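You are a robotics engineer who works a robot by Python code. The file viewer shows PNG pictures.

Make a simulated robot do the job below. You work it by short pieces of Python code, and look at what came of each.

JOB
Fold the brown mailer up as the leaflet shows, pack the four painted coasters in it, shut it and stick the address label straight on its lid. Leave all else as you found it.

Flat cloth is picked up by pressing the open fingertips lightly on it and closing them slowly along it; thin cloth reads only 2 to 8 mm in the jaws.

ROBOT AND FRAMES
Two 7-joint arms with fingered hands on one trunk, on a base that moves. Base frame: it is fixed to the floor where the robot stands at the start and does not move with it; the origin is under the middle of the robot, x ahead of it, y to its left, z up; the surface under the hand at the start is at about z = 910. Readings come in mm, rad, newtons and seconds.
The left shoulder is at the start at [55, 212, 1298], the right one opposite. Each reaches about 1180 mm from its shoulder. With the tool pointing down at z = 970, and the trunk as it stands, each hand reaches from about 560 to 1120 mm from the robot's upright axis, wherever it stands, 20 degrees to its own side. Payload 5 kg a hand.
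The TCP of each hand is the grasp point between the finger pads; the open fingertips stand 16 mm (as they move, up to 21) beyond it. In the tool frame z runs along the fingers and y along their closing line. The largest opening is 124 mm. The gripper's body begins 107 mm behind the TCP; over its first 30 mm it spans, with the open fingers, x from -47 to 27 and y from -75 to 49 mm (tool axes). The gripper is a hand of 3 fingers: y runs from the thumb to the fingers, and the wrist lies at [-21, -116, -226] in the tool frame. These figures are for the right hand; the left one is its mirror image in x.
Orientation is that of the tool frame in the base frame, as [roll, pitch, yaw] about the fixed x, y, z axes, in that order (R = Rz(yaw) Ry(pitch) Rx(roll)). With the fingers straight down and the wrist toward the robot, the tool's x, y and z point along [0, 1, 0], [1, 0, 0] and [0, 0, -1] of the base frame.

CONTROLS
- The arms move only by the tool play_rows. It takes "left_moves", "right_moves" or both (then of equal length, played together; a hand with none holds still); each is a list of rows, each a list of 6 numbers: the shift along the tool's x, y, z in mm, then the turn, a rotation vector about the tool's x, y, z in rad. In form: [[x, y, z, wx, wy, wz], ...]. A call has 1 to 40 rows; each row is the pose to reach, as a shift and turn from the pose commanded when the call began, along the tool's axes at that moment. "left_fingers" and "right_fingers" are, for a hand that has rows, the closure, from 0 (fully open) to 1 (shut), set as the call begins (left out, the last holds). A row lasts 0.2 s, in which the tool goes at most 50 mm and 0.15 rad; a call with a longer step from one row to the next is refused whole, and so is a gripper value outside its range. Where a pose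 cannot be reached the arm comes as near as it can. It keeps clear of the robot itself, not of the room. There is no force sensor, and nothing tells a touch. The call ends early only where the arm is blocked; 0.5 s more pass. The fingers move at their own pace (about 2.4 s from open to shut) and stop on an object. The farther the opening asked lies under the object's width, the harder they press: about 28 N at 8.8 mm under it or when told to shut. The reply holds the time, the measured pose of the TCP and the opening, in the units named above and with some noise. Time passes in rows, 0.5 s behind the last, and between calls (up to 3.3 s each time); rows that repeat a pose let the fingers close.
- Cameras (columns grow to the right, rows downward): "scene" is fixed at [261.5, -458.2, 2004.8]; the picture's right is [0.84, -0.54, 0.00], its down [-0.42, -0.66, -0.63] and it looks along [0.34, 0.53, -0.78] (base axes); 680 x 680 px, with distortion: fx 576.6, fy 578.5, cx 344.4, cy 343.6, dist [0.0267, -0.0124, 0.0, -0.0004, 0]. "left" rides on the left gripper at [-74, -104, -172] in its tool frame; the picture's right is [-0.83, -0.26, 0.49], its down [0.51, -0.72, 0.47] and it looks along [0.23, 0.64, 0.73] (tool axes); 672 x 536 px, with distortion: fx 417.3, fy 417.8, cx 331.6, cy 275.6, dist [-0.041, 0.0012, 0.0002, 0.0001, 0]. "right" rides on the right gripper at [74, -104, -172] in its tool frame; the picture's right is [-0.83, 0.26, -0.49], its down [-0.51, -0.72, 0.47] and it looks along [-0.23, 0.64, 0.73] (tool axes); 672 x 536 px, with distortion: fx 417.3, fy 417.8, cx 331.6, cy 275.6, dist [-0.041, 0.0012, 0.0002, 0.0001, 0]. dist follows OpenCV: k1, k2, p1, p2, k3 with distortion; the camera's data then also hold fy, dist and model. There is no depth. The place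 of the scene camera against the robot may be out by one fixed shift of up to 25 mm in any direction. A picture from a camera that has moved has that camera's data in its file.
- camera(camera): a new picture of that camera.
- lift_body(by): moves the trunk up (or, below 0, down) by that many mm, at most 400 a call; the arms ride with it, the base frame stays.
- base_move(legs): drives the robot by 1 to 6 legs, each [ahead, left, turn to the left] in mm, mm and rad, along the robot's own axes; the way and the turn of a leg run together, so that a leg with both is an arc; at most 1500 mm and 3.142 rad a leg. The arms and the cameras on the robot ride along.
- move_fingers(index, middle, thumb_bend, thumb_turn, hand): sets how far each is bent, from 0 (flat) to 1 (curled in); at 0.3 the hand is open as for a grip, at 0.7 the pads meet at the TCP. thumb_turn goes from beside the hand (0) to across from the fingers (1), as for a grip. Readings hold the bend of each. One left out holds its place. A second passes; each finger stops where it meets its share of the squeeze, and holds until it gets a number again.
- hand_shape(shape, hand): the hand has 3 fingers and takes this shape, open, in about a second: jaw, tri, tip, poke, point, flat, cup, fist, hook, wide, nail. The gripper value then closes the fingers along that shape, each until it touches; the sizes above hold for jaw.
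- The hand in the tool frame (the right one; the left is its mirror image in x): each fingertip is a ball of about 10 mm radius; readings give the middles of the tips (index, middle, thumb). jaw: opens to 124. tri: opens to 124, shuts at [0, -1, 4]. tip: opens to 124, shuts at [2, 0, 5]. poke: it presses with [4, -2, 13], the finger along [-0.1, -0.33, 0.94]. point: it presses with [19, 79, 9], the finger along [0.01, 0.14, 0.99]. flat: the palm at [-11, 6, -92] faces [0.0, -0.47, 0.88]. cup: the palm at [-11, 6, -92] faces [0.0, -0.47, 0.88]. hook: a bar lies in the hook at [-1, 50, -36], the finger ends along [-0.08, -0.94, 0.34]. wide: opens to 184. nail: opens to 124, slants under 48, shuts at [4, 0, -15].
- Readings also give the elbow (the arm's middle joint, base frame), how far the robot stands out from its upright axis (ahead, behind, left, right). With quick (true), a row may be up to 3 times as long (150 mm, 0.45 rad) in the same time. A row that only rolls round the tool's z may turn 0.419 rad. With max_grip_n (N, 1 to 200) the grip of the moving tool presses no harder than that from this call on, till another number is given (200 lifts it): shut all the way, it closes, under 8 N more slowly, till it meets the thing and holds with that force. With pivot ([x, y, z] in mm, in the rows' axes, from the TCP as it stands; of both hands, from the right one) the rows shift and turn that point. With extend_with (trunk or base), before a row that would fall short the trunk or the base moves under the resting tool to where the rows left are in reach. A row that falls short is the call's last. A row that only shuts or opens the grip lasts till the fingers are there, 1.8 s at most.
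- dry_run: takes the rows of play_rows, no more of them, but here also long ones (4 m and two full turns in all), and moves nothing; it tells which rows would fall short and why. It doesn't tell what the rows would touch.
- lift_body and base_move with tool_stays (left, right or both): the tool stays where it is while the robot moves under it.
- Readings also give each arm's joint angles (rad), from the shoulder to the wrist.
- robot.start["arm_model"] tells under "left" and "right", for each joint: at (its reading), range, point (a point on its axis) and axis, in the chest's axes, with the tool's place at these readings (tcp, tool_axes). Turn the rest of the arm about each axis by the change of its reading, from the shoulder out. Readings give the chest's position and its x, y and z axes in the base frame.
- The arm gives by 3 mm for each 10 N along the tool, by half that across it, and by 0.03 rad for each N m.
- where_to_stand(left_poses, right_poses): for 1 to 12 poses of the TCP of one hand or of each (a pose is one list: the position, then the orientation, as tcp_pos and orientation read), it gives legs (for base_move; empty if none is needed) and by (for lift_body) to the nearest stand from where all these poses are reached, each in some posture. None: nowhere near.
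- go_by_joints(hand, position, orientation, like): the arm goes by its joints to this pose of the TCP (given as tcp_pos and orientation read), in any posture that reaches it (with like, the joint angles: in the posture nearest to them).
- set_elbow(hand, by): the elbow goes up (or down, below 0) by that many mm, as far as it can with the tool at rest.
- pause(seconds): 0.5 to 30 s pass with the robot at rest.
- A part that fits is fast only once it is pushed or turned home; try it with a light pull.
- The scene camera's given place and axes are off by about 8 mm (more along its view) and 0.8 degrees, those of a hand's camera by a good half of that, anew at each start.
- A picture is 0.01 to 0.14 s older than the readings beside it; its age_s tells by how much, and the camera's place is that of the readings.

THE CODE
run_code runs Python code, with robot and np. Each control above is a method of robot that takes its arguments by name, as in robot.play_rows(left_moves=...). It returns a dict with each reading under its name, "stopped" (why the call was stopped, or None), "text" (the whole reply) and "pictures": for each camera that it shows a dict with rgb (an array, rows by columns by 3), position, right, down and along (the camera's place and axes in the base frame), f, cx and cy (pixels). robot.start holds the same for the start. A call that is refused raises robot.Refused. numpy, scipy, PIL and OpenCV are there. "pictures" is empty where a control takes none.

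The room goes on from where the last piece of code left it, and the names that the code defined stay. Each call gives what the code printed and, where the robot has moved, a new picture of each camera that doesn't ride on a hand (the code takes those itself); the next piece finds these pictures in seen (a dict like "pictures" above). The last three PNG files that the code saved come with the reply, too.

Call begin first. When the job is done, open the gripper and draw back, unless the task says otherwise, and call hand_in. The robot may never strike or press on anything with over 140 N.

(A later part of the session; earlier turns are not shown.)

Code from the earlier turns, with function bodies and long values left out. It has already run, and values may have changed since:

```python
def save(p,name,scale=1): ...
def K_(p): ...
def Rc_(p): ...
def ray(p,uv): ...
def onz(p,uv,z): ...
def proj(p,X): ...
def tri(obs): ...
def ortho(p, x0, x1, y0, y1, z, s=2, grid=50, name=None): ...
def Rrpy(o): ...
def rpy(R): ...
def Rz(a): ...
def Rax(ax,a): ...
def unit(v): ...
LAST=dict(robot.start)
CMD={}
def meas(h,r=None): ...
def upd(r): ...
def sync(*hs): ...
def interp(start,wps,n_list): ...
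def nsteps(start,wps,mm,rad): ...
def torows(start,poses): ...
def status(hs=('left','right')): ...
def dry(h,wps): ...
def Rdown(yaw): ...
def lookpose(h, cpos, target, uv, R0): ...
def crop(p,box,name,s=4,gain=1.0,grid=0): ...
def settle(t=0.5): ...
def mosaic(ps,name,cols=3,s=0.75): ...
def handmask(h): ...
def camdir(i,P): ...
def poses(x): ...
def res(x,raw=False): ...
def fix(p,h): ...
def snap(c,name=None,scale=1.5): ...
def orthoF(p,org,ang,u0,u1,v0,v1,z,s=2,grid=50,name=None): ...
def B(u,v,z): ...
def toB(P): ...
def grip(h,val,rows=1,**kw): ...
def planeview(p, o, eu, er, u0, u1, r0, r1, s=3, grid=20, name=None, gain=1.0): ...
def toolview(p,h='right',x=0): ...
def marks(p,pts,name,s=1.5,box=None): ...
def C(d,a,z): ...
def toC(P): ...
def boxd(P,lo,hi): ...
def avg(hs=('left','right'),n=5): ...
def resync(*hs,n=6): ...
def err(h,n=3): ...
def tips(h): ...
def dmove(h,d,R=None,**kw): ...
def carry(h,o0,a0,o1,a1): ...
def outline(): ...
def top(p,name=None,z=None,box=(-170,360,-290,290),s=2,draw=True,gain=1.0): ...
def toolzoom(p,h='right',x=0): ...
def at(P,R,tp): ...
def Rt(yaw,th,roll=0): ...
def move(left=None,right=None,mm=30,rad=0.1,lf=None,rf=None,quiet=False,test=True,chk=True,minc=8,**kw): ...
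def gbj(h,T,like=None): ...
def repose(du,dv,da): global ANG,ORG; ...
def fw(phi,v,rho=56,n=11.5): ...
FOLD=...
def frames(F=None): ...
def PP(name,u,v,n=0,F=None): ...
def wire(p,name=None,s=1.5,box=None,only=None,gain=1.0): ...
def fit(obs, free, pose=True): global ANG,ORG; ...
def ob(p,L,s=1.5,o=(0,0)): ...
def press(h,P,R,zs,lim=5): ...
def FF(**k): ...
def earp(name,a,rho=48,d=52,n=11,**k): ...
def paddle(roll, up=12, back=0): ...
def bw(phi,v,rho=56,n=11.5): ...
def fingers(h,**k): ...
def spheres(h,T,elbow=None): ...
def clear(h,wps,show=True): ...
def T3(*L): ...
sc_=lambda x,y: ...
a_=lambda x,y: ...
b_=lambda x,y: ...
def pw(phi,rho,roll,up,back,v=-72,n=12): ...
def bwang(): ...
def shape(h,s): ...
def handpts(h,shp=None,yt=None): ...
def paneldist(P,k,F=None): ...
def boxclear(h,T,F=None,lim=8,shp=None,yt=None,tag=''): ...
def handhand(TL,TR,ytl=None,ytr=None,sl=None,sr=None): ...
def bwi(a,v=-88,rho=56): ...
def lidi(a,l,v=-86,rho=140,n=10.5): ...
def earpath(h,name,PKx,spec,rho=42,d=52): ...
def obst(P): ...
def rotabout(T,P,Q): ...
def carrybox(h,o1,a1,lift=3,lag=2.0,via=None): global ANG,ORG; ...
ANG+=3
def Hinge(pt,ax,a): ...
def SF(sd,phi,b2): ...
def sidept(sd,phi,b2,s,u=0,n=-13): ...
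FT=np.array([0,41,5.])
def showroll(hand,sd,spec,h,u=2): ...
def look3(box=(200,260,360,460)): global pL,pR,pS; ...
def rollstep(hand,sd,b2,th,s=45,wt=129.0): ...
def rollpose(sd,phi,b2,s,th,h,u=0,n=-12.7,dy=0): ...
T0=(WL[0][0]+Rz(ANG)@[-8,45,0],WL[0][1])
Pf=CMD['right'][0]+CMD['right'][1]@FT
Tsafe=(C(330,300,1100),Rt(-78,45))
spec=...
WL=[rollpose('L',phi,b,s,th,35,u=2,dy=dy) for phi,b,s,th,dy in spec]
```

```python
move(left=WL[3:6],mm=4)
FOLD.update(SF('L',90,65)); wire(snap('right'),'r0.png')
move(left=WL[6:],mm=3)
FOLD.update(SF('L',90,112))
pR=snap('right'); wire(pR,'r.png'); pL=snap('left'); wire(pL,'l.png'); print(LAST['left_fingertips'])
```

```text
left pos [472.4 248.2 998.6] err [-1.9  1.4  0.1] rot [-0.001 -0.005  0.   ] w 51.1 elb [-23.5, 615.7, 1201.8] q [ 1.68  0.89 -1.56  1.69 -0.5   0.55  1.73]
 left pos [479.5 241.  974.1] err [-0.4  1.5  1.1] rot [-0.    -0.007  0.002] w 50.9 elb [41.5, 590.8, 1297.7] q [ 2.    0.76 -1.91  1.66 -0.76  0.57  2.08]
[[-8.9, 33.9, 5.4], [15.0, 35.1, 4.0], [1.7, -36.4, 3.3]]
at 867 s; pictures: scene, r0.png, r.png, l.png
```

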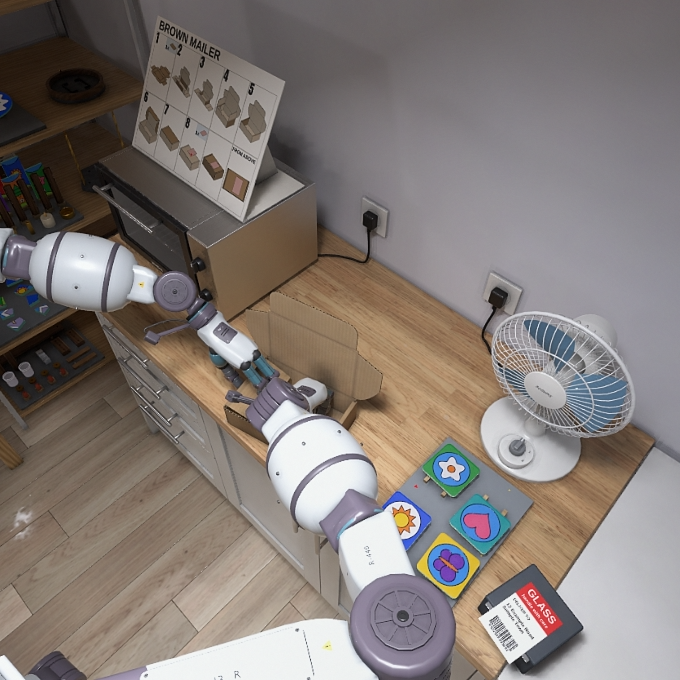

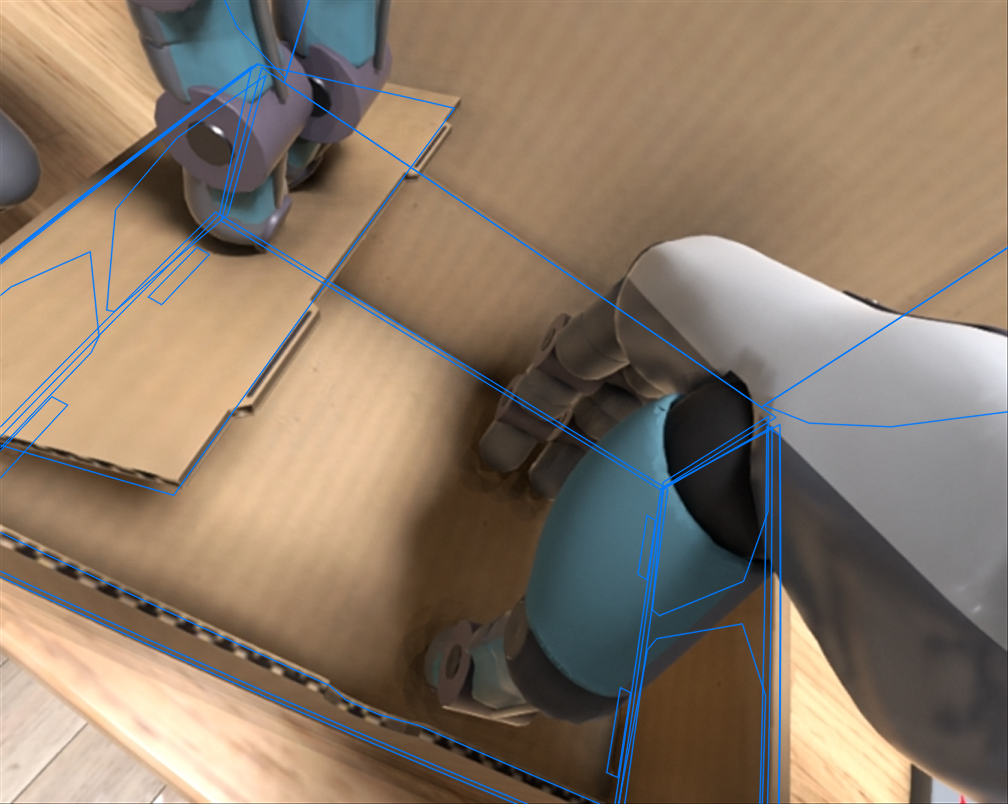

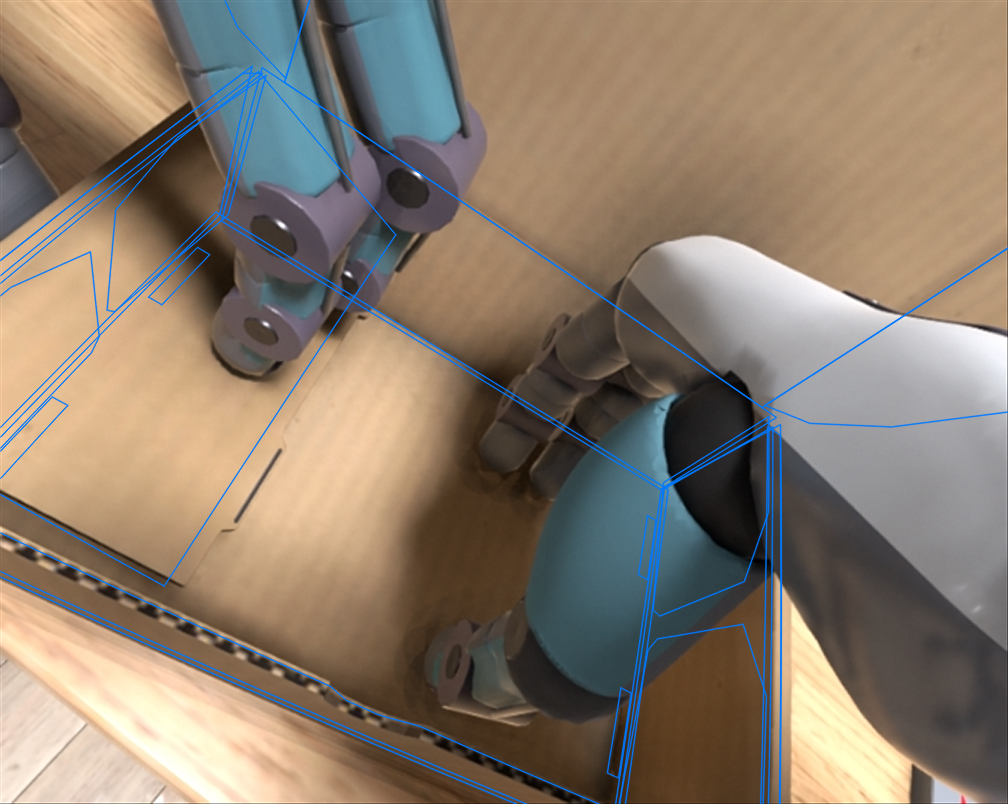

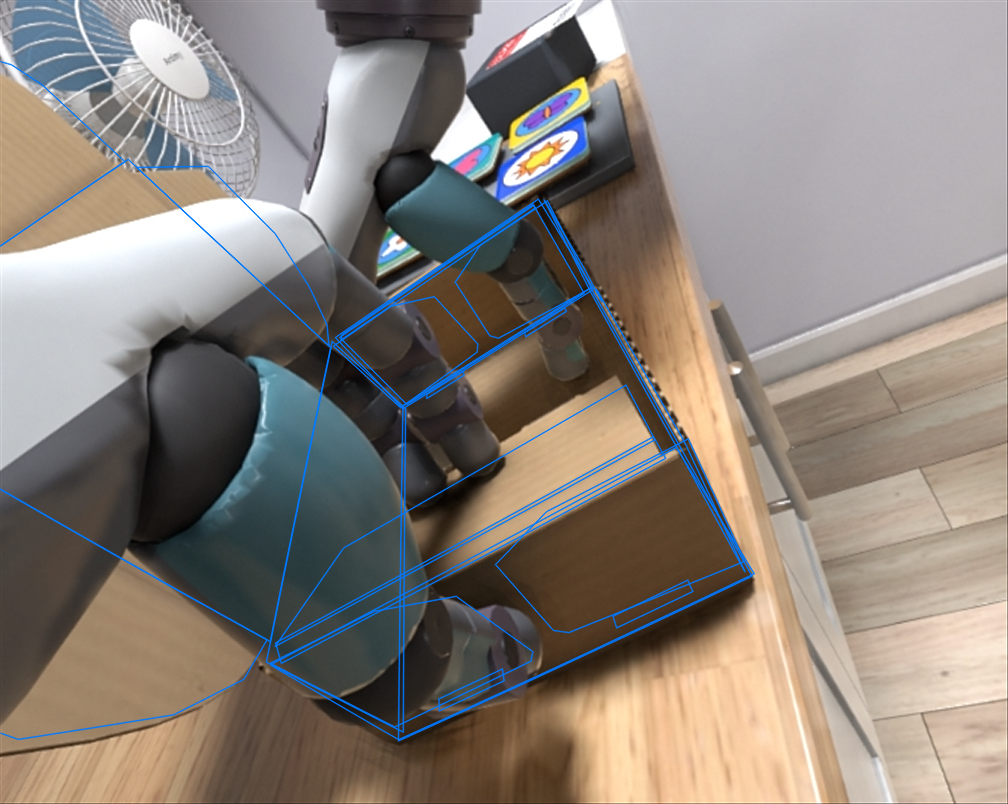

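```python
for b2,th in [(126,10),(140,6)]: rollstep('left','L',b2,th)
move(right=[at(Pf,Rt(0,0),FT)],mm=3,rad=0.03,chk=False)
rollstep('left','L',153,3)
rollstep('left','L',164,0,s=47)
pR=snap('right'); crop(pR,(0,140,272,400),'r0.png',3.5,1.3)
move(left=[(B(-1.5,109,945),Rt(-90,0))],mm=3,chk=False)
grip('left',1.0,rows=6,max_grip_n=25)
for i in range(3):
    settle(1.0); print(LAST['left_fingertips'],LAST['left_gripper_width'],(meas('left')[0]-CMD['left'][0]).round(1))
FOLD.update(SF('L',90,180))
pR=snap('right'); wire(pR,'r.png',3.5,(0,140,272,400),only=['base'],gain=1.4)
```

```text
126 h 31.9 c 0.647 [ -1.5  98.4 965. ] [0.7 1.1 1.4] [[-8.3, 29.4, 5.0], [15.1, 32.6, 4.7], [-1.1, -29.8, 2.7]] 44.2
140 h 29.0 c 0.693 [ -1.5 100.6 956.8] [-0.3 -0.1  1.7] [[-8.0, 25.5, 3.9], [15.1, 28.0, 4.9], [-0.6, -27.3, 2.5]] 36.8
 right pos [540.1 122.2 929.8] err [0.3 2.1 8.8] rot [ 0.005 -0.    -0.001] w 61.3 elb [391.4, -373.7, 1279.7] q [ 1.94  0.75 -1.85  1.91  0.81 -1.04  1.31]
153 h 25.5 c 0.751 [ -1.5 103.8 950. ] [-0.1  0.8  1.6] [[-8.8, 26.2, 3.8], [16.2, 26.5, 4.2], [-0.7, -24.5, 1.9]] 37.0
164 h 22.1 c 0.804 [ -1.5 106.9 943.6] [-0.  -0.8  0.8] [[-8.1, 21.9, 3.8], [16.3, 23.0, 4.6], [-0.5, -20.8, 2.4]] 28.4
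 left pos [475.8 248.1 945.4] err [ 0.2 -0.9  0.4] rot [-0.004 -0.007 -0.002] w 22.0 elb [86.0, 553.6, 1347.1] q [ 2.14  0.62 -2.11  1.63 -0.9   0.62  2.28]
grip 1.0 [[-8.7, 17.5, 3.2], [15.9, 17.6, 4.1], [0.7, -16.5, 3.1]] [0.65, 0.65, 0.64, 1.0] 19.2 None
[[-9.8, 17.2, 4.0], [16.9, 17.4, 3.9], [0.7, -16.5, 3.1]] 18.4 [ 0.1  1.3 -0.2]
[[-8.5, 16.3, 3.7], [16.9, 17.4, 3.9], [-0.9, -16.1, 1.6]] 18.3 [-0.3  1.4 -1.7]
[[-8.3, 15.0, 4.5], [15.1, 16.1, 2.3], [-0.2, -15.9, 2.1]] 18.6 [-0.7  1.7 -2.1]
at 879 s; pictures: scene, r0.png, r.png
```

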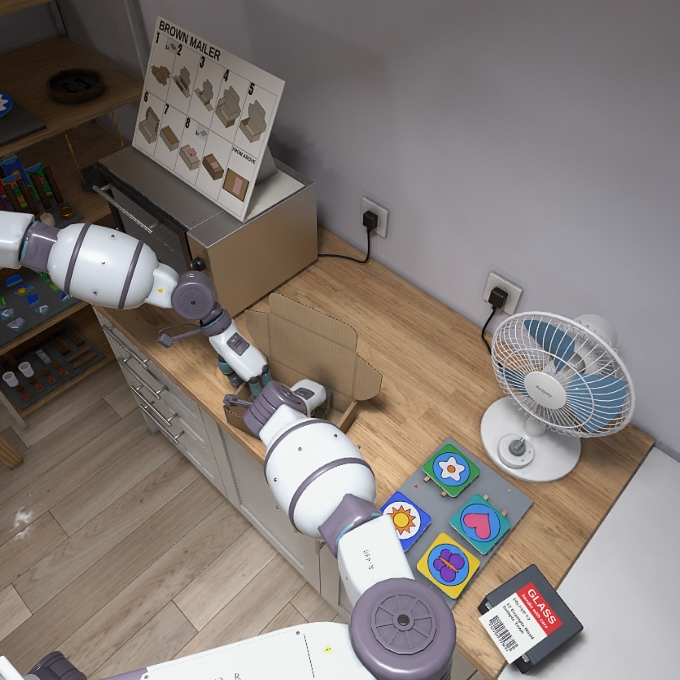

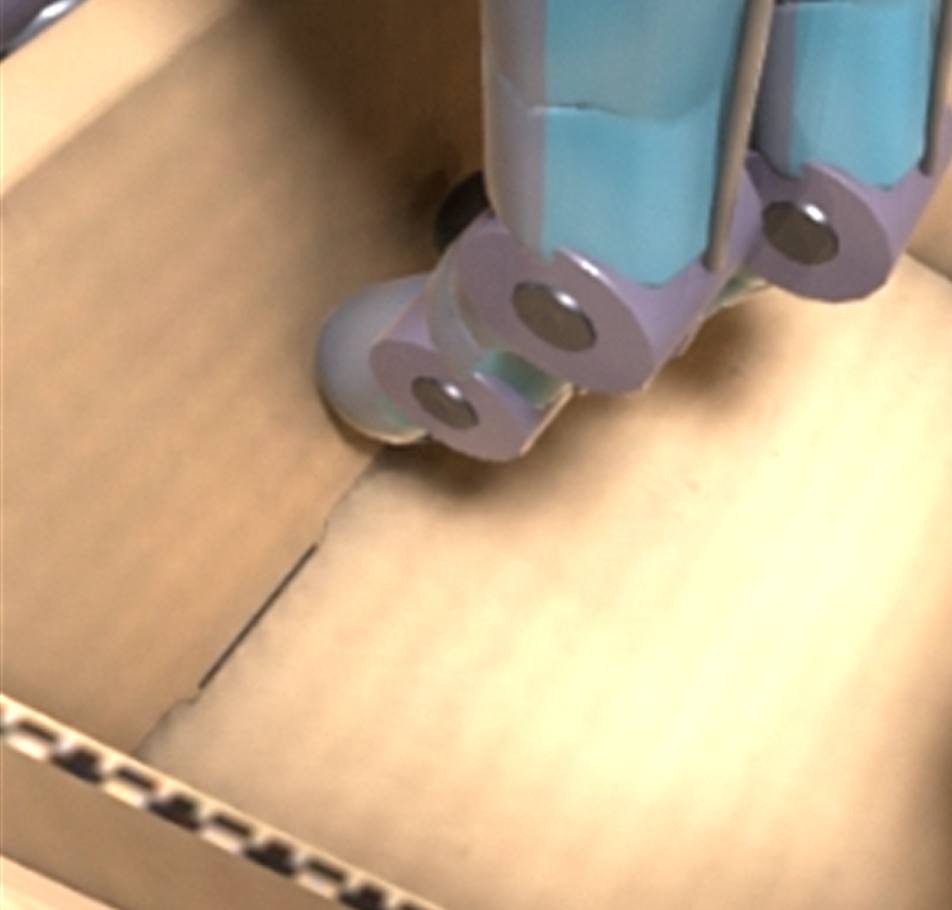

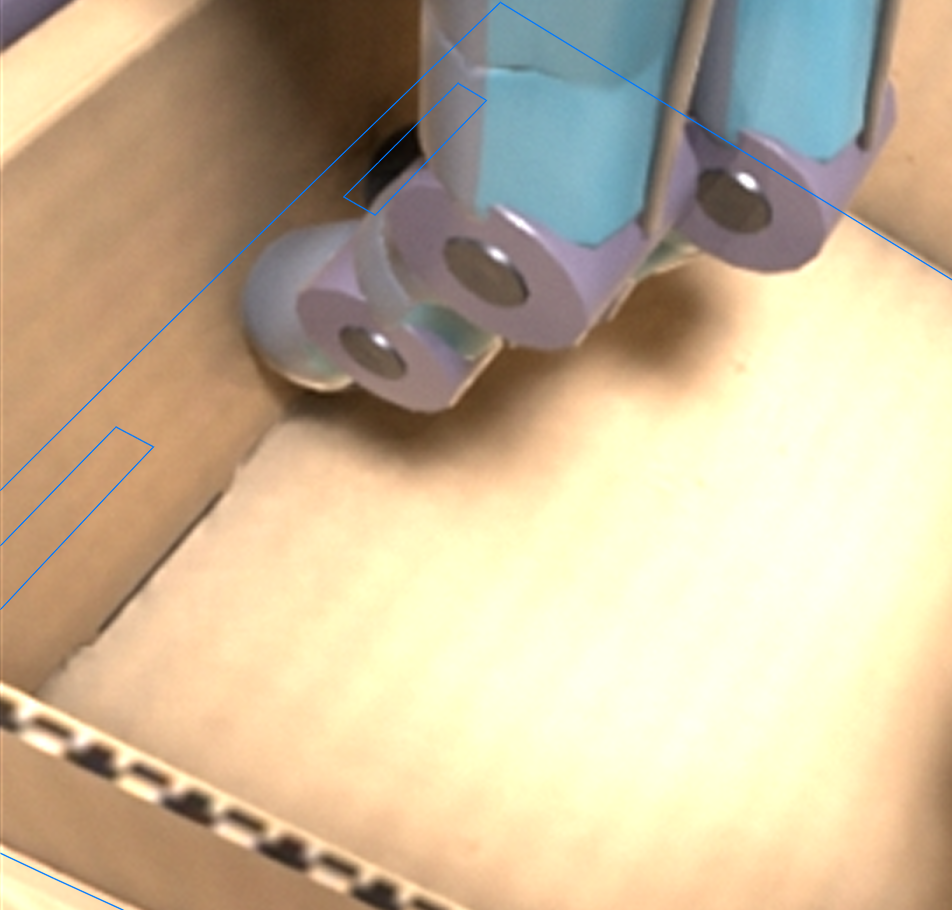

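```python
move(left=[(B(-1.5,111,948),Rt(-90,0))],mm=2,chk=False,lf=1.0,max_grip_n=32)
for i in range(3):
    settle(1.0); print(LAST['left_fingertips'],LAST['left_gripper_width'],(meas('left')[0]-CMD['left'][0]).round(1))
pR=snap('right'); wire(pR,'r.png',3.5,(0,140,272,400),only=['base'],gain=1.4)
pL=snap('left'); wire(pL,'l.png')
```

```text
left pos [473.8 252.1 944.8] err [-0.9  1.3 -3.2] rot [-0.002 -0.002 -0.001] w 13.8 elb [84.9, 556.4, 1347.8] q [ 2.14  0.63 -2.11  1.64 -0.91  0.62  2.28]
[[-9.1, 13.0, 3.3], [14.8, 12.4, 2.5], [-0.3, -10.7, 1.7]] 13.2 [-0.8  1.4 -3.1]
[[-8.4, 12.9, 2.8], [14.8, 12.4, 2.5], [-0.3, -10.7, 1.7]] 13.1 [-0.8  1.4 -3.2]
[[-7.7, 12.7, 4.0], [14.8, 12.4, 2.5], [0.1, -12.3, 2.3]] 10.6 [-0.9  0.9 -2.8]
at 883 s; pictures: scene, r.png, l.png
```

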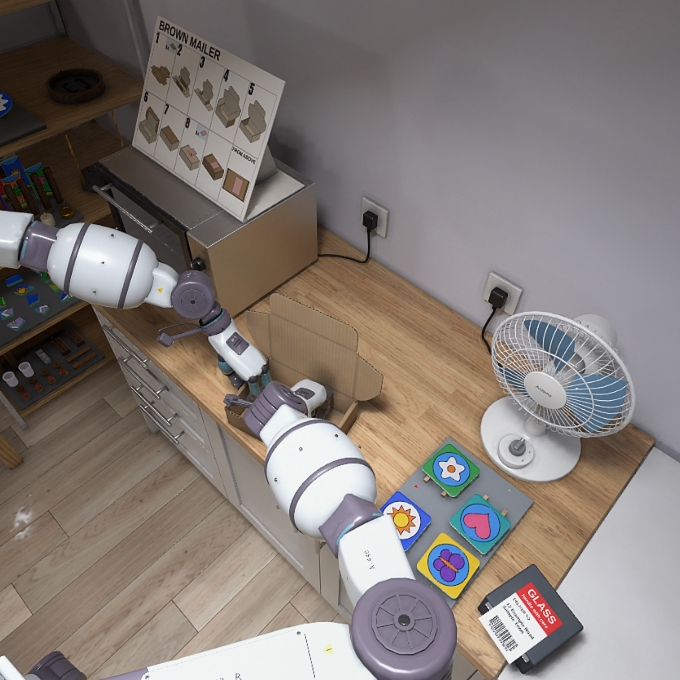

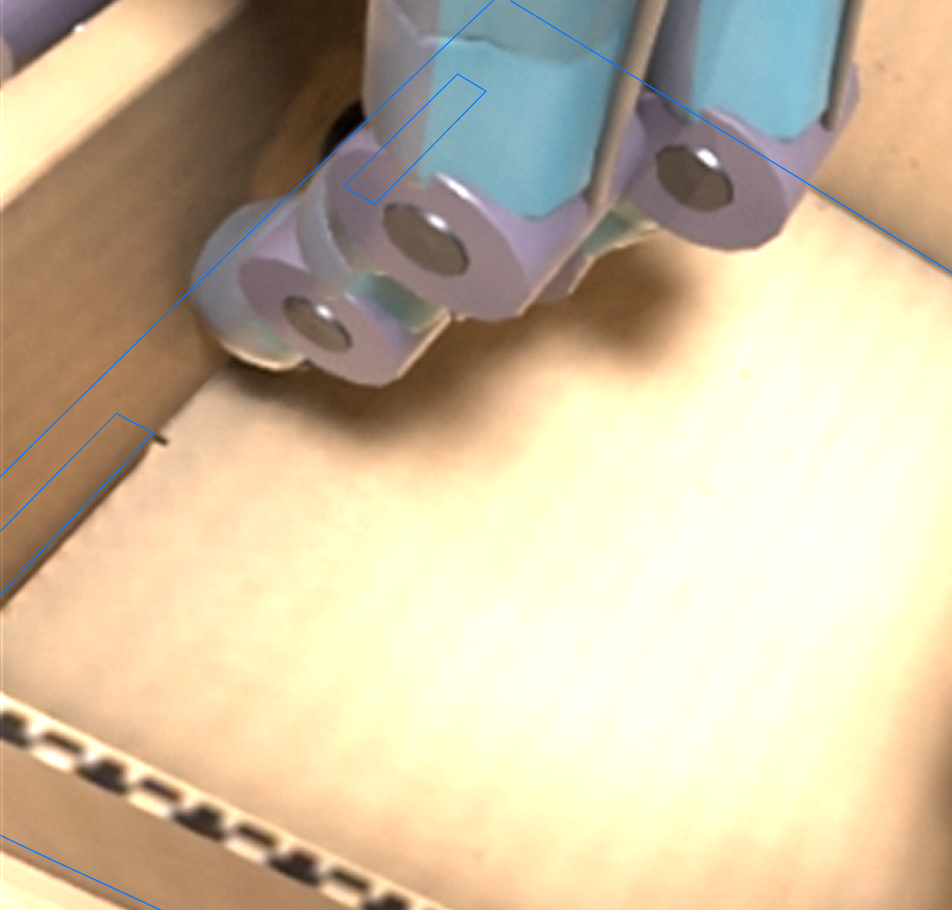

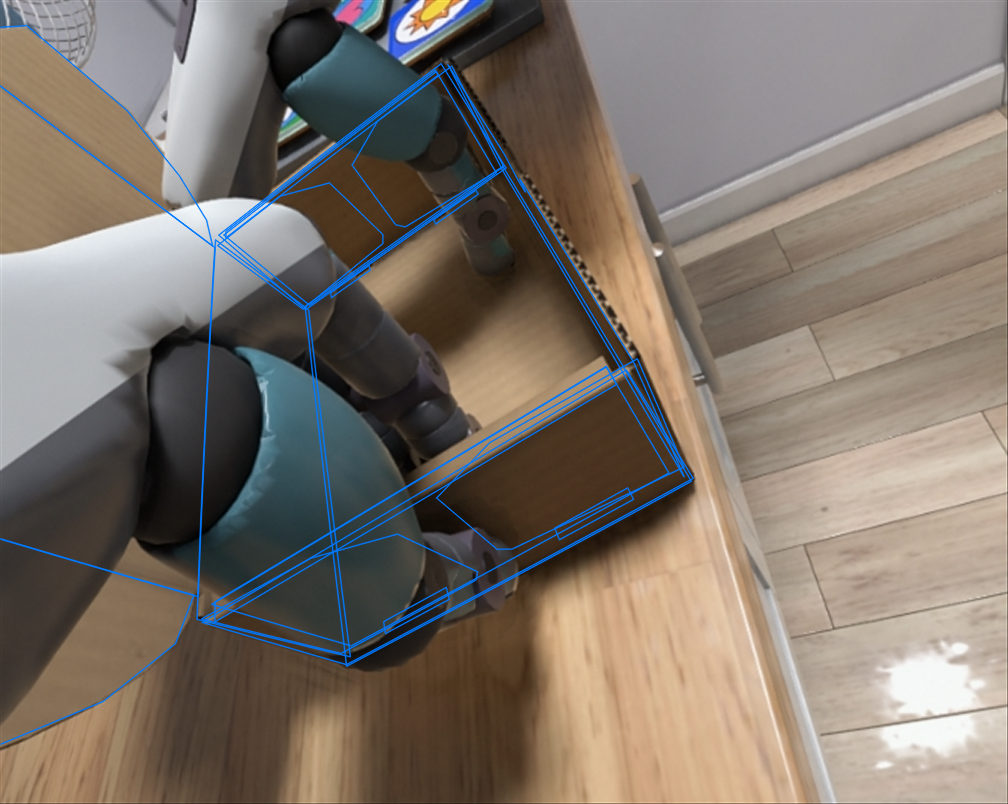

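```python
move(left=[(B(-1.5,111.5,941),Rt(-90,0))],mm=2,chk=False)
settle(4); print(LAST['left_gripper_width'])
pR=snap('right'); crop(pR,(0,140,272,400),'r0.png',3.5,1.3)
move(left=[(B(-1.5,111.5,944),Rt(-90,0))],mm=2,chk=False,quiet=True)
grip('left',0.8,rows=4); grip('left',0.65,rows=3)
move(left=[(B(-1.5,111,1020),Rt(-88,0)),(B(-50,200,1080),Rt(-70,12))],mm=12)
pR=snap('right'); crop(pR,(0,0,272,400),'r.png',2.5,1.3)
pL=snap('left'); wire(pL,'l.png')
```

```text
left pos [473.1 250.1 944.2] err [-1.4 -1.1  3.2] rot [-0.002 -0.003 -0.002] w 11.1 elb [87.7, 556.4, 1348.6] q [ 2.14  0.63 -2.11  1.63 -0.9   0.62  2.28]
11.8
grip 0.8 [[-8.8, 22.5, 5.0], [14.7, 22.1, 4.7], [0.8, -23.3, 3.6]] [0.62, 0.62, 0.61, 1.0] 26.2 None
grip 0.65 [[-8.3, 30.3, 4.8], [15.1, 32.4, 5.2], [0.7, -32.6, 3.0]] [0.56, 0.56, 0.55, 1.0] 44.1 None
 left pos [ 390.3  308.  1079.1] err [-0.3  0.6 -0.9] rot [ 0.004 -0.004 -0.004] w 44.1 elb [-82.4, 626.6, 1423.4] q [ 2.49  0.96 -2.28  2.01 -1.04  0.39  2.69]
at 896 s; pictures: scene, r0.png, r.png, l.png
```

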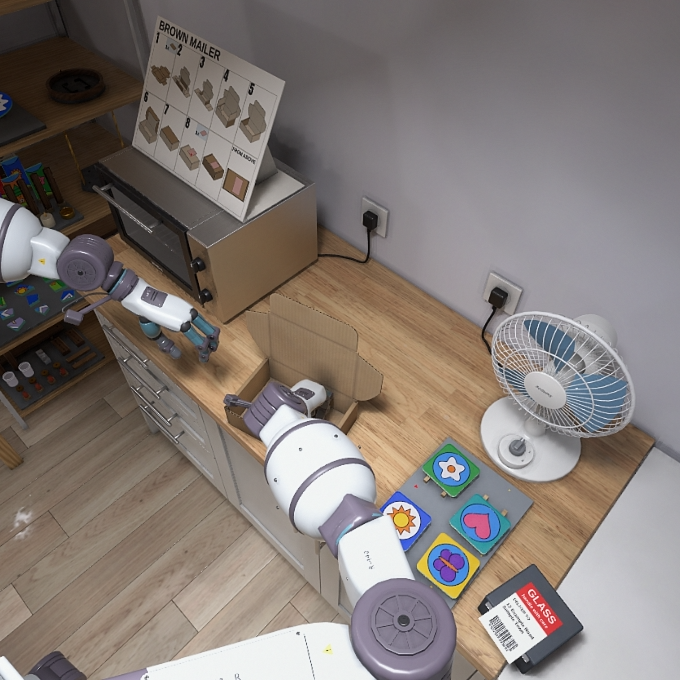

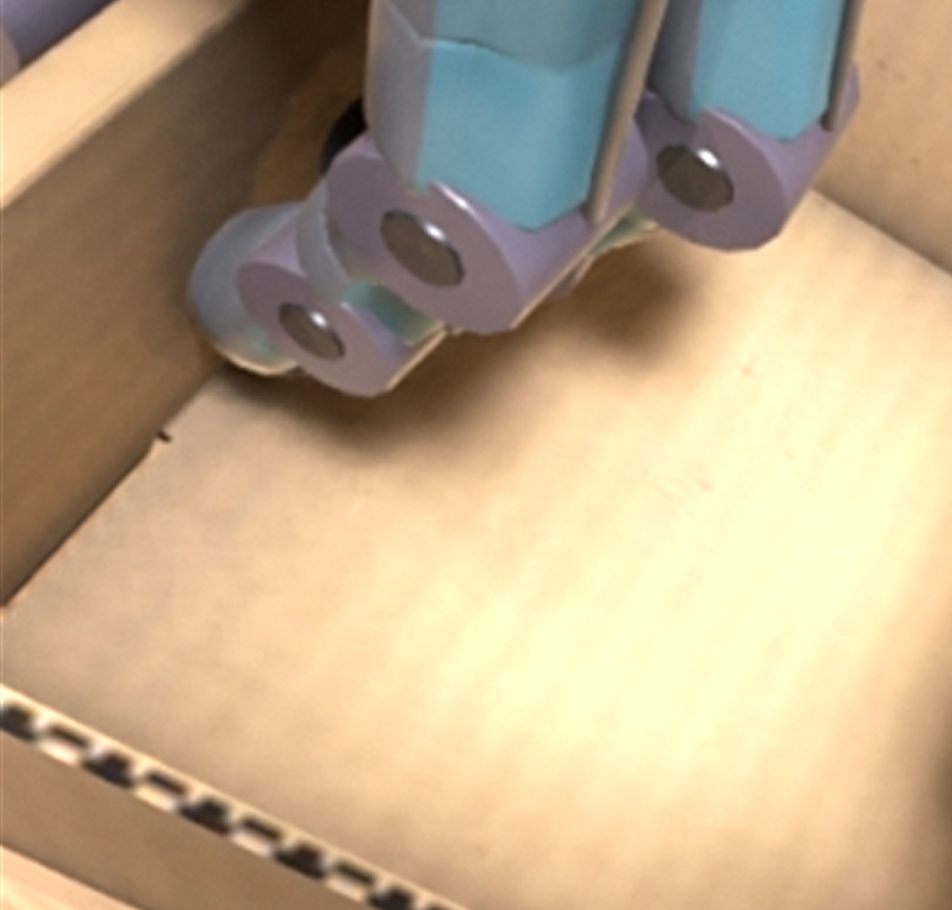

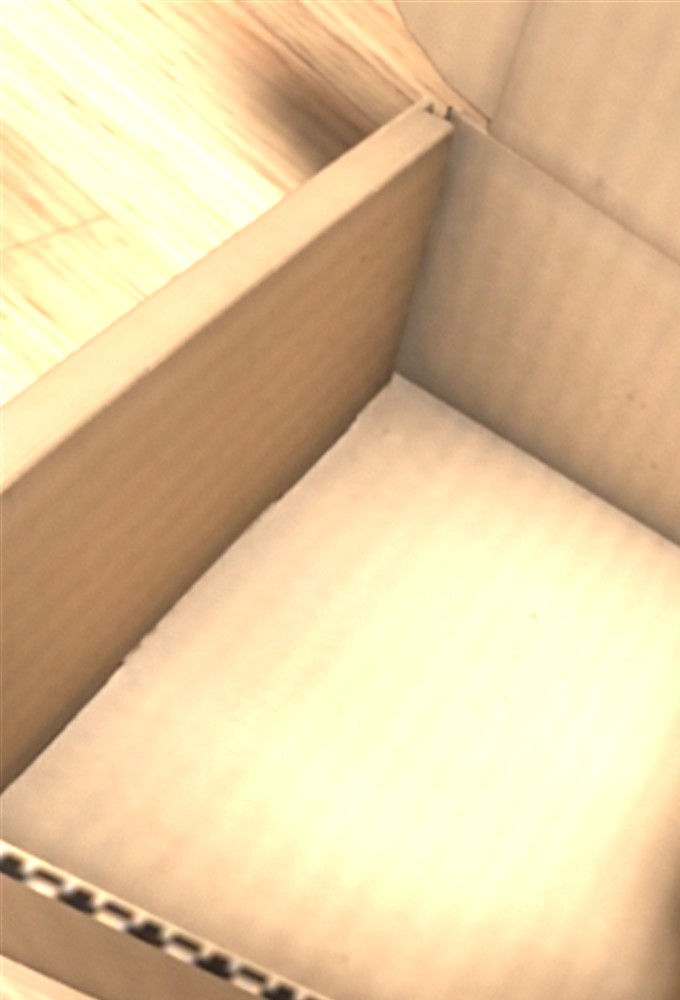

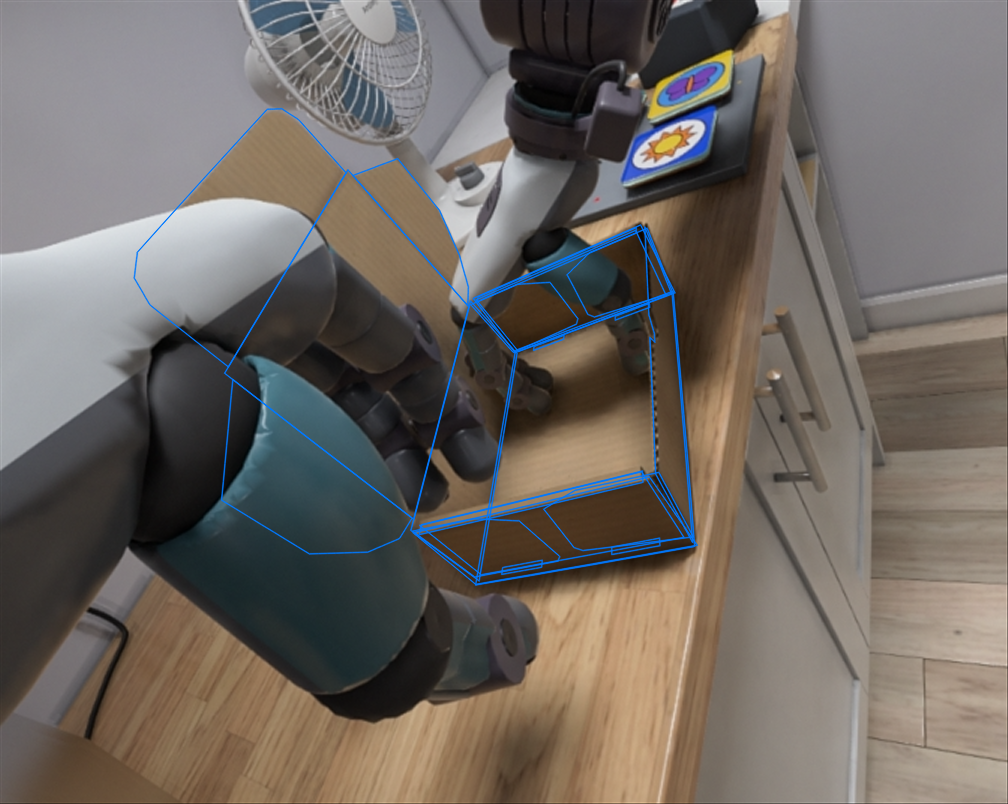

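```python
FOLD.update(back=87,front=87,lid=0,earFL=90,earBL=90)
move(right=[(B(-5,-35,936),Rt(0,0)),(B(-7,-30,940),Rt(0,0)),(B(-7,0,940),Rt(0,0)),(B(-5,0,934),Rt(0,0))],mm=8)
press('right',B(-5,0,0),Rt(0,0),[928,923,920],lim=9)
def dustpt(sd,al,w=46,s=205,n=-13,**k): return PP('dust'+sd,s,(1 if sd=='L' else -1)*(104+w),n,FF(**{'dust'+sd:al},**k))
grip('left',0.5)
IT=np.array([-8.5,41,4.5])
WD=[]
for al,yaw in [(-22,-35),(0,-35),(20,-35),(40,-35),(60,-35),(80,-35),(100,-35),(115,-35),(130,-35),(142,-35)]:
    T=at(dustpt('L',al),Rt(yaw,25),IT); WD.append(T)
    boxclear('left',T,FF(dustL=max(al,0)),lim=6,tag=(al,toB(T[0]+T[1]@IT).round().tolist(),handhand(T,CMD['right'])))
AP=[(WD[0][0]+Rz(ANG)@[-60,70,0],WD[0][1]),(WD[0][0]+Rz(ANG)@[0,50,0],WD[0][1])]
for T in AP: boxclear('left',T)
clear('left',AP+WD); dry('left',AP+WD)
```

```text
right pos [522.6 149.9 933.3] err [-0.1 -0.8 -0.7] rot [-0.002  0.003 -0.001] w 61.2 elb [404.9, -346.1, 1274.4] q [ 1.94  0.69 -1.84  1.92  0.81 -1.09  1.35]
928 [-1.1  0.4  0.8] [ 0.002  0.    -0.003] [[8.6, 40.8, 5.3], [-15.0, 40.5, 4.1], [-0.7, -41.1, 2.7]]
923 [-1.   0.7  6. ] [0.005 0.003 0.001] [[8.5, 39.6, 5.0], [-15.0, 40.5, 4.1], [-0.9, -41.0, 3.5]]
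920 [-0.8  0.8  8.7] [0.004 0.001 0.003] [[8.3, 40.3, 4.8], [-15.2, 40.4, 4.8], [-0.1, -42.5, 3.9]]
grip 0.5 [[-10.0, 41.1, 5.0], [14.6, 41.0, 4.8], [0.0, -41.2, 2.8]] [0.5, 0.5, 0.5, 1.0] 61.2 None
(-22, [109.0, 142.0, 1041.0], (98, 'cam', 'cam')) [('dustL', 'proxI', 5)]
(0, [92.0, 150.0, 1042.0], (105, 'cam', 'cam')) [('dustL', 'pipI', -2), ('dustL', 'tipI', 1)]
(20, [76.0, 151.0, 1043.0], (108, 'cam', 'cam')) [('dustL', 'pipI', -4), ('dustL', 'tipI', 1)]
(40, [60.0, 147.0, 1044.0], (107, 'cam', 'cam')) [('dustL', 'pipI', -5), ('dustL', 'dipI', 0)]
(60, [47.0, 137.0, 1044.0], (102, 'dipI', 'mcpI')) [('dustL', 'pipI', -6), ('dustL', 'dipI', -4)]
(80, [38.0, 123.0, 1045.0], (87, 'tmeta', 'cam')) [('dustL', 'dipI', -6), ('dustL', 'pipI', -6)]
(100, [34.0, 107.0, 1045.0], (71, 'tmeta', 'cam')) [('dustL', 'dipI', -9), ('dustL', 'pipI', -6)]
(115, [34.0, 95.0, 1045.0], (61, 'tmeta', 'cam')) [('dustL', 'dipI', -10), ('dustL', 'pipI', -6)]
(130, [38.0, 83.0, 1045.0], (51, 'tipI', 'mcpI')) [('dustL', 'dipI', -10), ('dustL', 'pipI', -5)]
(142, [43.0, 75.0, 1044.0], (43, 'tipI', 'mcpI')) [('lid', 'dipM', 3), ('dustL', 'dipI', -10), ('dustL', 'dipM', -8)]
 []
 []
clear left {'oven': (47, 4), 'leaf': (137, 5), 'fan': (411, 13), 'counter': (162, 6), 'mat': (386, 6), 'wall': (396, 14), 'disp': (580, 13), 'other': 38} (38, 6, 1)
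13 every row is in reach
left fingertips at the last pose, as now bent (base frame): [[531.0, 239.0, 1044.0], [535.0, 263.0, 1044.0], [457.0, 258.0, 1011.0]]
at 904 s; pictures: scene
```

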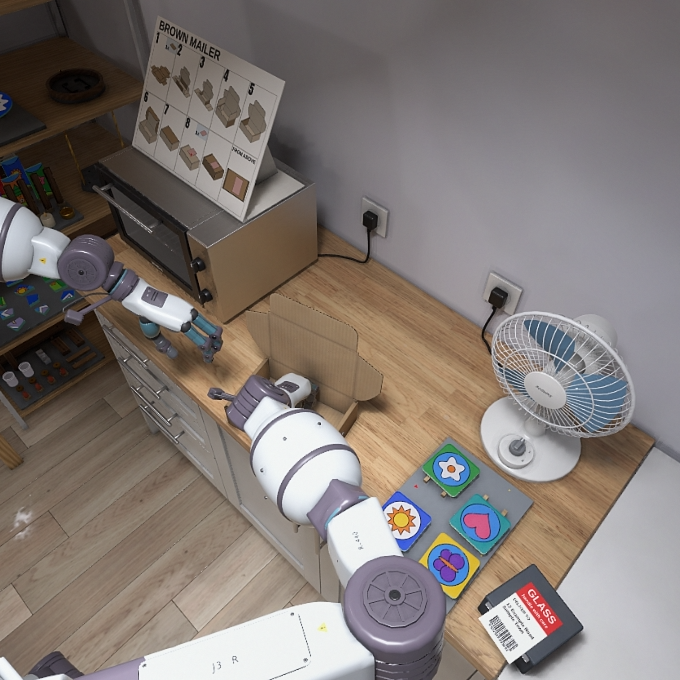

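```python
def Rl(yaw,th,lean): return Rt(yaw,th)@Rax([0,1,0],lean)
print(Rl(0,0,10)[:,2]@Rz(ANG))
WD=[]
for al,yaw,th,ln in [(-24,-35,14,-10),(0,-35,15,-12),(20,-35,18,-14),(40,-37,22,-15),(60,-40,27,-15),(80,-42,33,-15),(100,-42,39,-14),(115,-40,44,-12),(130,-35,46,-10),(142,-28,47,-8)]:
    T=at(dustpt('L',al),Rl(yaw,th,ln),IT); WD.append(T)
    boxclear('left',T,FF(dustL=max(al,0)),lim=6,tag=(al,toB(T[0]+T[1]@IT).round().tolist(),handhand(T,CMD['right'])))
AP=[(WD[0][0]+Rz(ANG)@[-70,60,0],WD[0][1]),(WD[0][0]+Rz(ANG)@[0,45,0],WD[0][1])]
for T in AP: boxclear('left',T)
clear('left',AP+WD); dry('left',AP+WD)
```

```text
[-0.     0.174 -0.985]
(-24, [110.0, 141.0, 1041.0], (122, 'tipI', 'mcpI')) []
(0, [92.0, 150.0, 1042.0], (123, 'tipI', 'mcpI')) [('dustL', 'tipI', 1)]
(20, [76.0, 151.0, 1043.0], (120, 'tipI', 'mcpI')) [('dustL', 'tipI', 0)]
(40, [60.0, 147.0, 1044.0], (113, 'tipI', 'mcpI')) [('dustL', 'tipI', 0), ('dustL', 'dipI', 3)]
(60, [47.0, 137.0, 1044.0], (103, 'tipI', 'mcpI')) [('dustL', 'dipI', -1), ('dustL', 'tipI', 0)]
(80, [38.0, 123.0, 1045.0], (90, 'tipI', 'mcpI')) [('dustL', 'dipI', -3), ('dustL', 'tipI', 0)]
(100, [34.0, 107.0, 1045.0], (75, 'tipI', 'mcpI')) [('dustL', 'dipI', -3), ('dustL', 'tipI', 0)]
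(115, [34.0, 95.0, 1045.0], (63, 'tipI', 'mcpI')) [('dustL', 'dipI', -2), ('dustL', 'tipI', 0)]
(130, [38.0, 83.0, 1045.0], (51, 'tipI', 'mcpI')) [('dustL', 'dipI', -1), ('dustL', 'tipI', 0), ('sideL', 'tipT', -2), ('brL', 'tipT', -1), ('inL', 'tipT', 4)]
(142, [43.0, 75.0, 1044.0], (43, 'tipI', 'mcpI')) [('dustL', 'dipI', -1), ('dustL', 'tipI', 0), ('sideL', 'tipT', -3), ('sideL', 'tip_', 3), ('brL', 'tipT', -7), ('brL', 'tip_', 2), ('inL', 'tipT', -6)]
 []
 []
clear left {'oven': (26, 4), 'leaf': (111, 5), 'fan': (410, 13), 'counter': (119, 6), 'mat': (373, 1), 'wall': (394, 14), 'disp': (580, 13), 'other': 43} (43, 6, 1)
13 every row is in reach
left fingertips at the last pose, as now bent (base frame): [[532.0, 239.0, 1044.0], [534.0, 262.0, 1042.0], [475.0, 248.0, 984.0]]
at 904 s; pictures: scene
```

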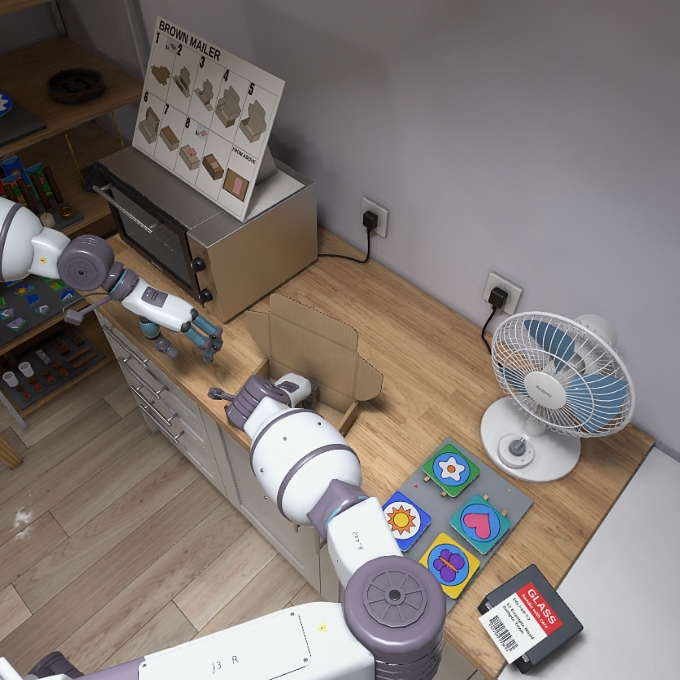

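```python
grip('left',0.68,rows=3)
IT=np.array([-8.5,30,4.5])
WD=[]
for al,yaw,th,ln in [(-24,-35,14,-8),(0,-35,15,-10),(20,-35,18,-13),(40,-37,22,-15),(60,-40,27,-15),(80,-42,33,-15),(100,-42,38,-14),(115,-40,42,-12),(130,-35,44,-10),(142,-28,44,-8)]:
    T=at(dustpt('L',al),Rl(yaw,th,ln),IT); WD.append(T)
    boxclear('left',T,FF(dustL=max(al,0)),lim=4,tag=(al,handhand(T,CMD['right'])))
AP=[(WD[0][0]+Rz(ANG)@[-75,50,0],WD[0][1]),(WD[0][0]+Rz(ANG)@[-5,42,0],WD[0][1])]
for T in AP: boxclear('left',T)
clear('left',AP+WD)
move(left=AP+[WD[0]],mm=12)
pS=snap('scene'); wire(pS,'s0.png',4,(180,270,400,490))
move(left=WD[1:5],mm=4)
FOLD['dustL']=60
pS=snap('scene'); wire(pS,'s.png',4,(180,270,400,490)); pR=snap('right'); wire(pR,'r.png')
```

```text
grip 0.68 [[-8.4, 29.5, 5.2], [16.5, 28.7, 4.8], [0.2, -31.4, 3.7]] [0.57, 0.57, 0.57, 1.0] 40.2 None
(-24, (122, 'tipI', 'mcpI')) []
(0, (123, 'tipI', 'mcpI')) [('dustL', 'tipI', 1)]
(20, (120, 'tipI', 'mcpI')) [('dustL', 'tipI', 1)]
(40, (113, 'tipI', 'mcpI')) [('dustL', 'tipI', 0), ('dustL', 'dipI', 4)]
(60, (103, 'tipI', 'mcpI')) [('dustL', 'dipI', -1), ('dustL', 'tipI', 0)]
(80, (90, 'tipI', 'mcpI')) [('dustL', 'dipI', -4), ('dustL', 'tipI', 0)]
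(100, (75, 'tipI', 'mcpI')) [('dustL', 'dipI', -5), ('dustL', 'tipI', 0)]
(115, (63, 'tipI', 'mcpI')) [('dustL', 'dipI', -4), ('dustL', 'tipI', 0)]
(130, (51, 'tipI', 'mcpI')) [('dustL', 'dipI', -4), ('dustL', 'tipI', 0)]
(142, (43, 'tipI', 'mcpI')) [('dustL', 'dipI', -4), ('dustL', 'dipM', -2)]
 []
 []
clear left {'oven': (35, 4), 'leaf': (113, 5), 'fan': (412, 13), 'counter': (133, 6), 'mat': (375, 1), 'wall': (394, 14), 'disp': (582, 13), 'other': 39} (39, 6, 1)
 left pos [ 530.9  342.3 1036.4] err [-0.5  0.3 -0.5] rot [-0.003  0.002 -0.004] w 40.2 elb [55.7, 341.1, 926.5] q [ 1.    0.13 -0.06  1.79 -2.54  1.55  2.99]
 left pos [ 479.9  312.5 1032.1] err [-0.7  1.1 -0.4] rot [ 0.002 -0.001  0.004] w 39.6 elb [-1.4, 306.5, 877.4] q [ 0.82  0.1   0.06  1.94 -2.31  1.44  2.86]
at 918 s; pictures: scene, s0.png, s.png, r.png
```

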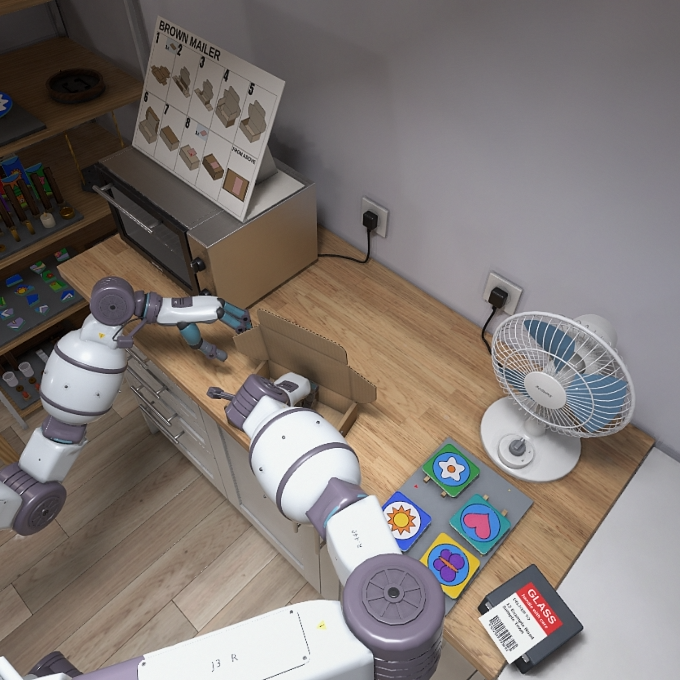

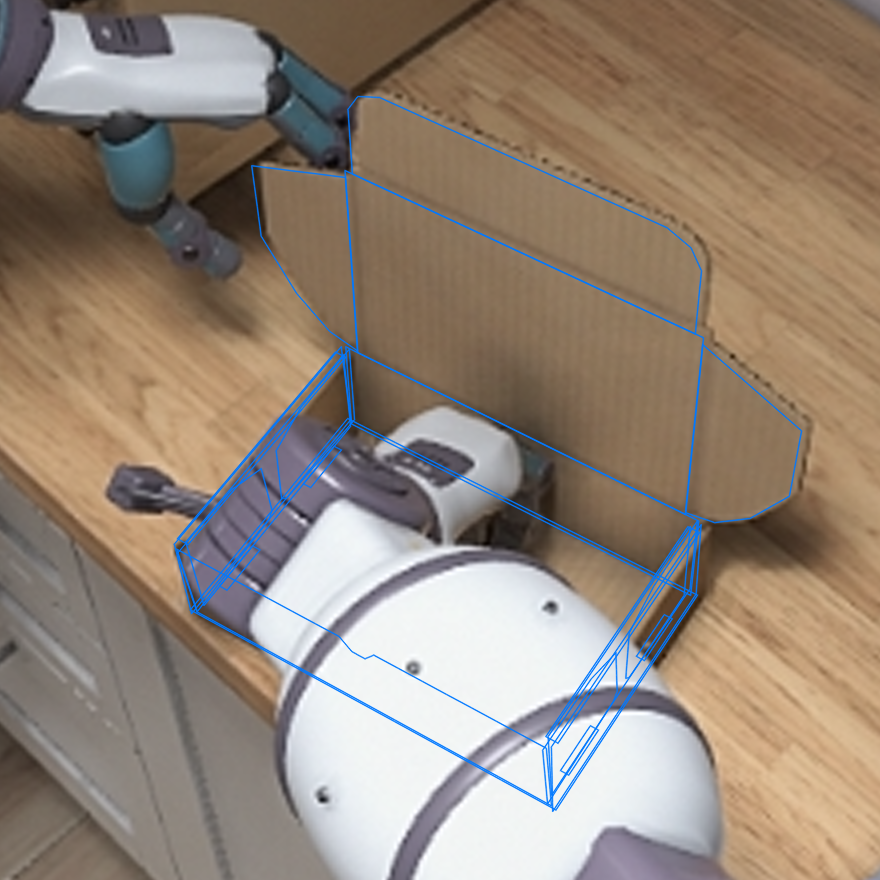

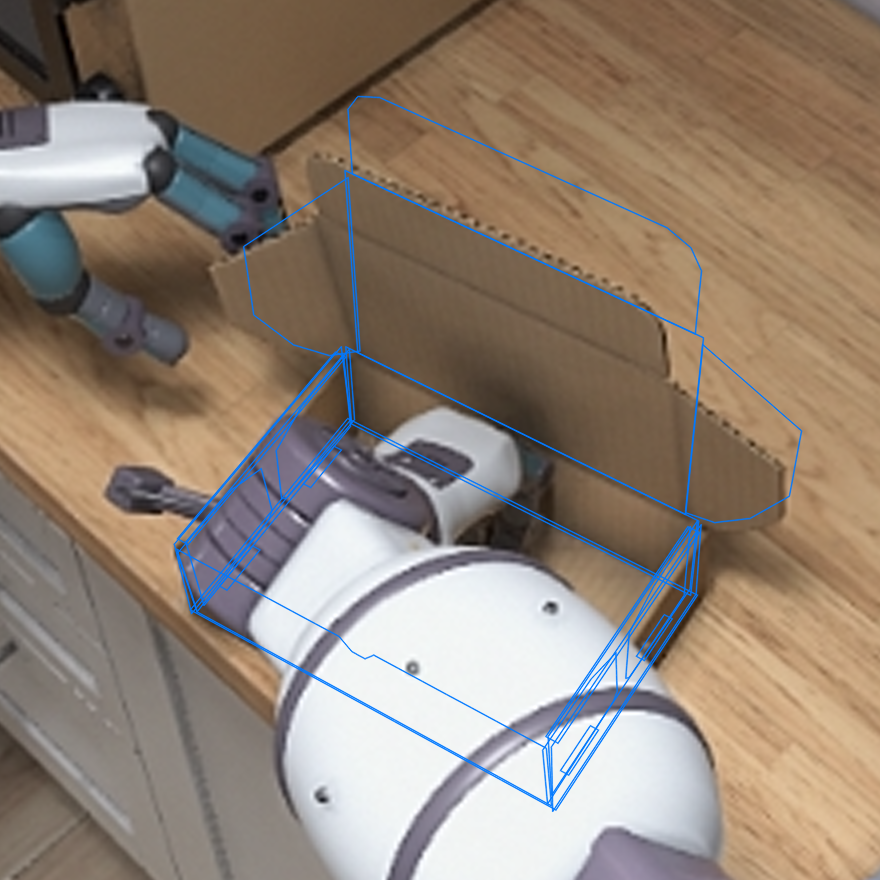

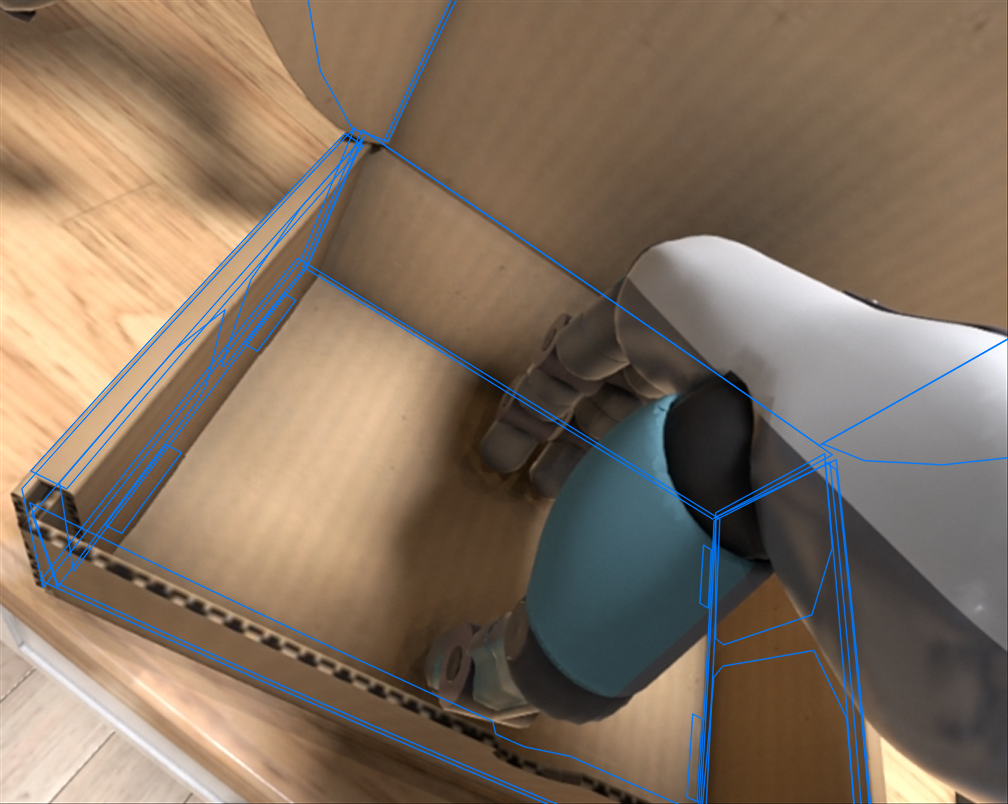

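```python
move(left=WD[5:7],mm=4)
FOLD['dustL']=100
pS=snap('scene'); wire(pS,'s.png',4,(180,270,400,490)); pR=snap('right'); wire(pR,'r.png'); pL=snap('left'); wire(pL,'l.png')
```

```text
left pos [ 484.8  280.2 1029.9] err [-0.8  1.   1.6] rot [-0.004 -0.002  0.005] w 40.4 elb [-42.2, 283.0, 858.0] q [ 0.72  0.09  0.04  1.97 -2.21  1.22  2.74]
at 920 s; pictures: scene, s.png, r.png, l.png
```

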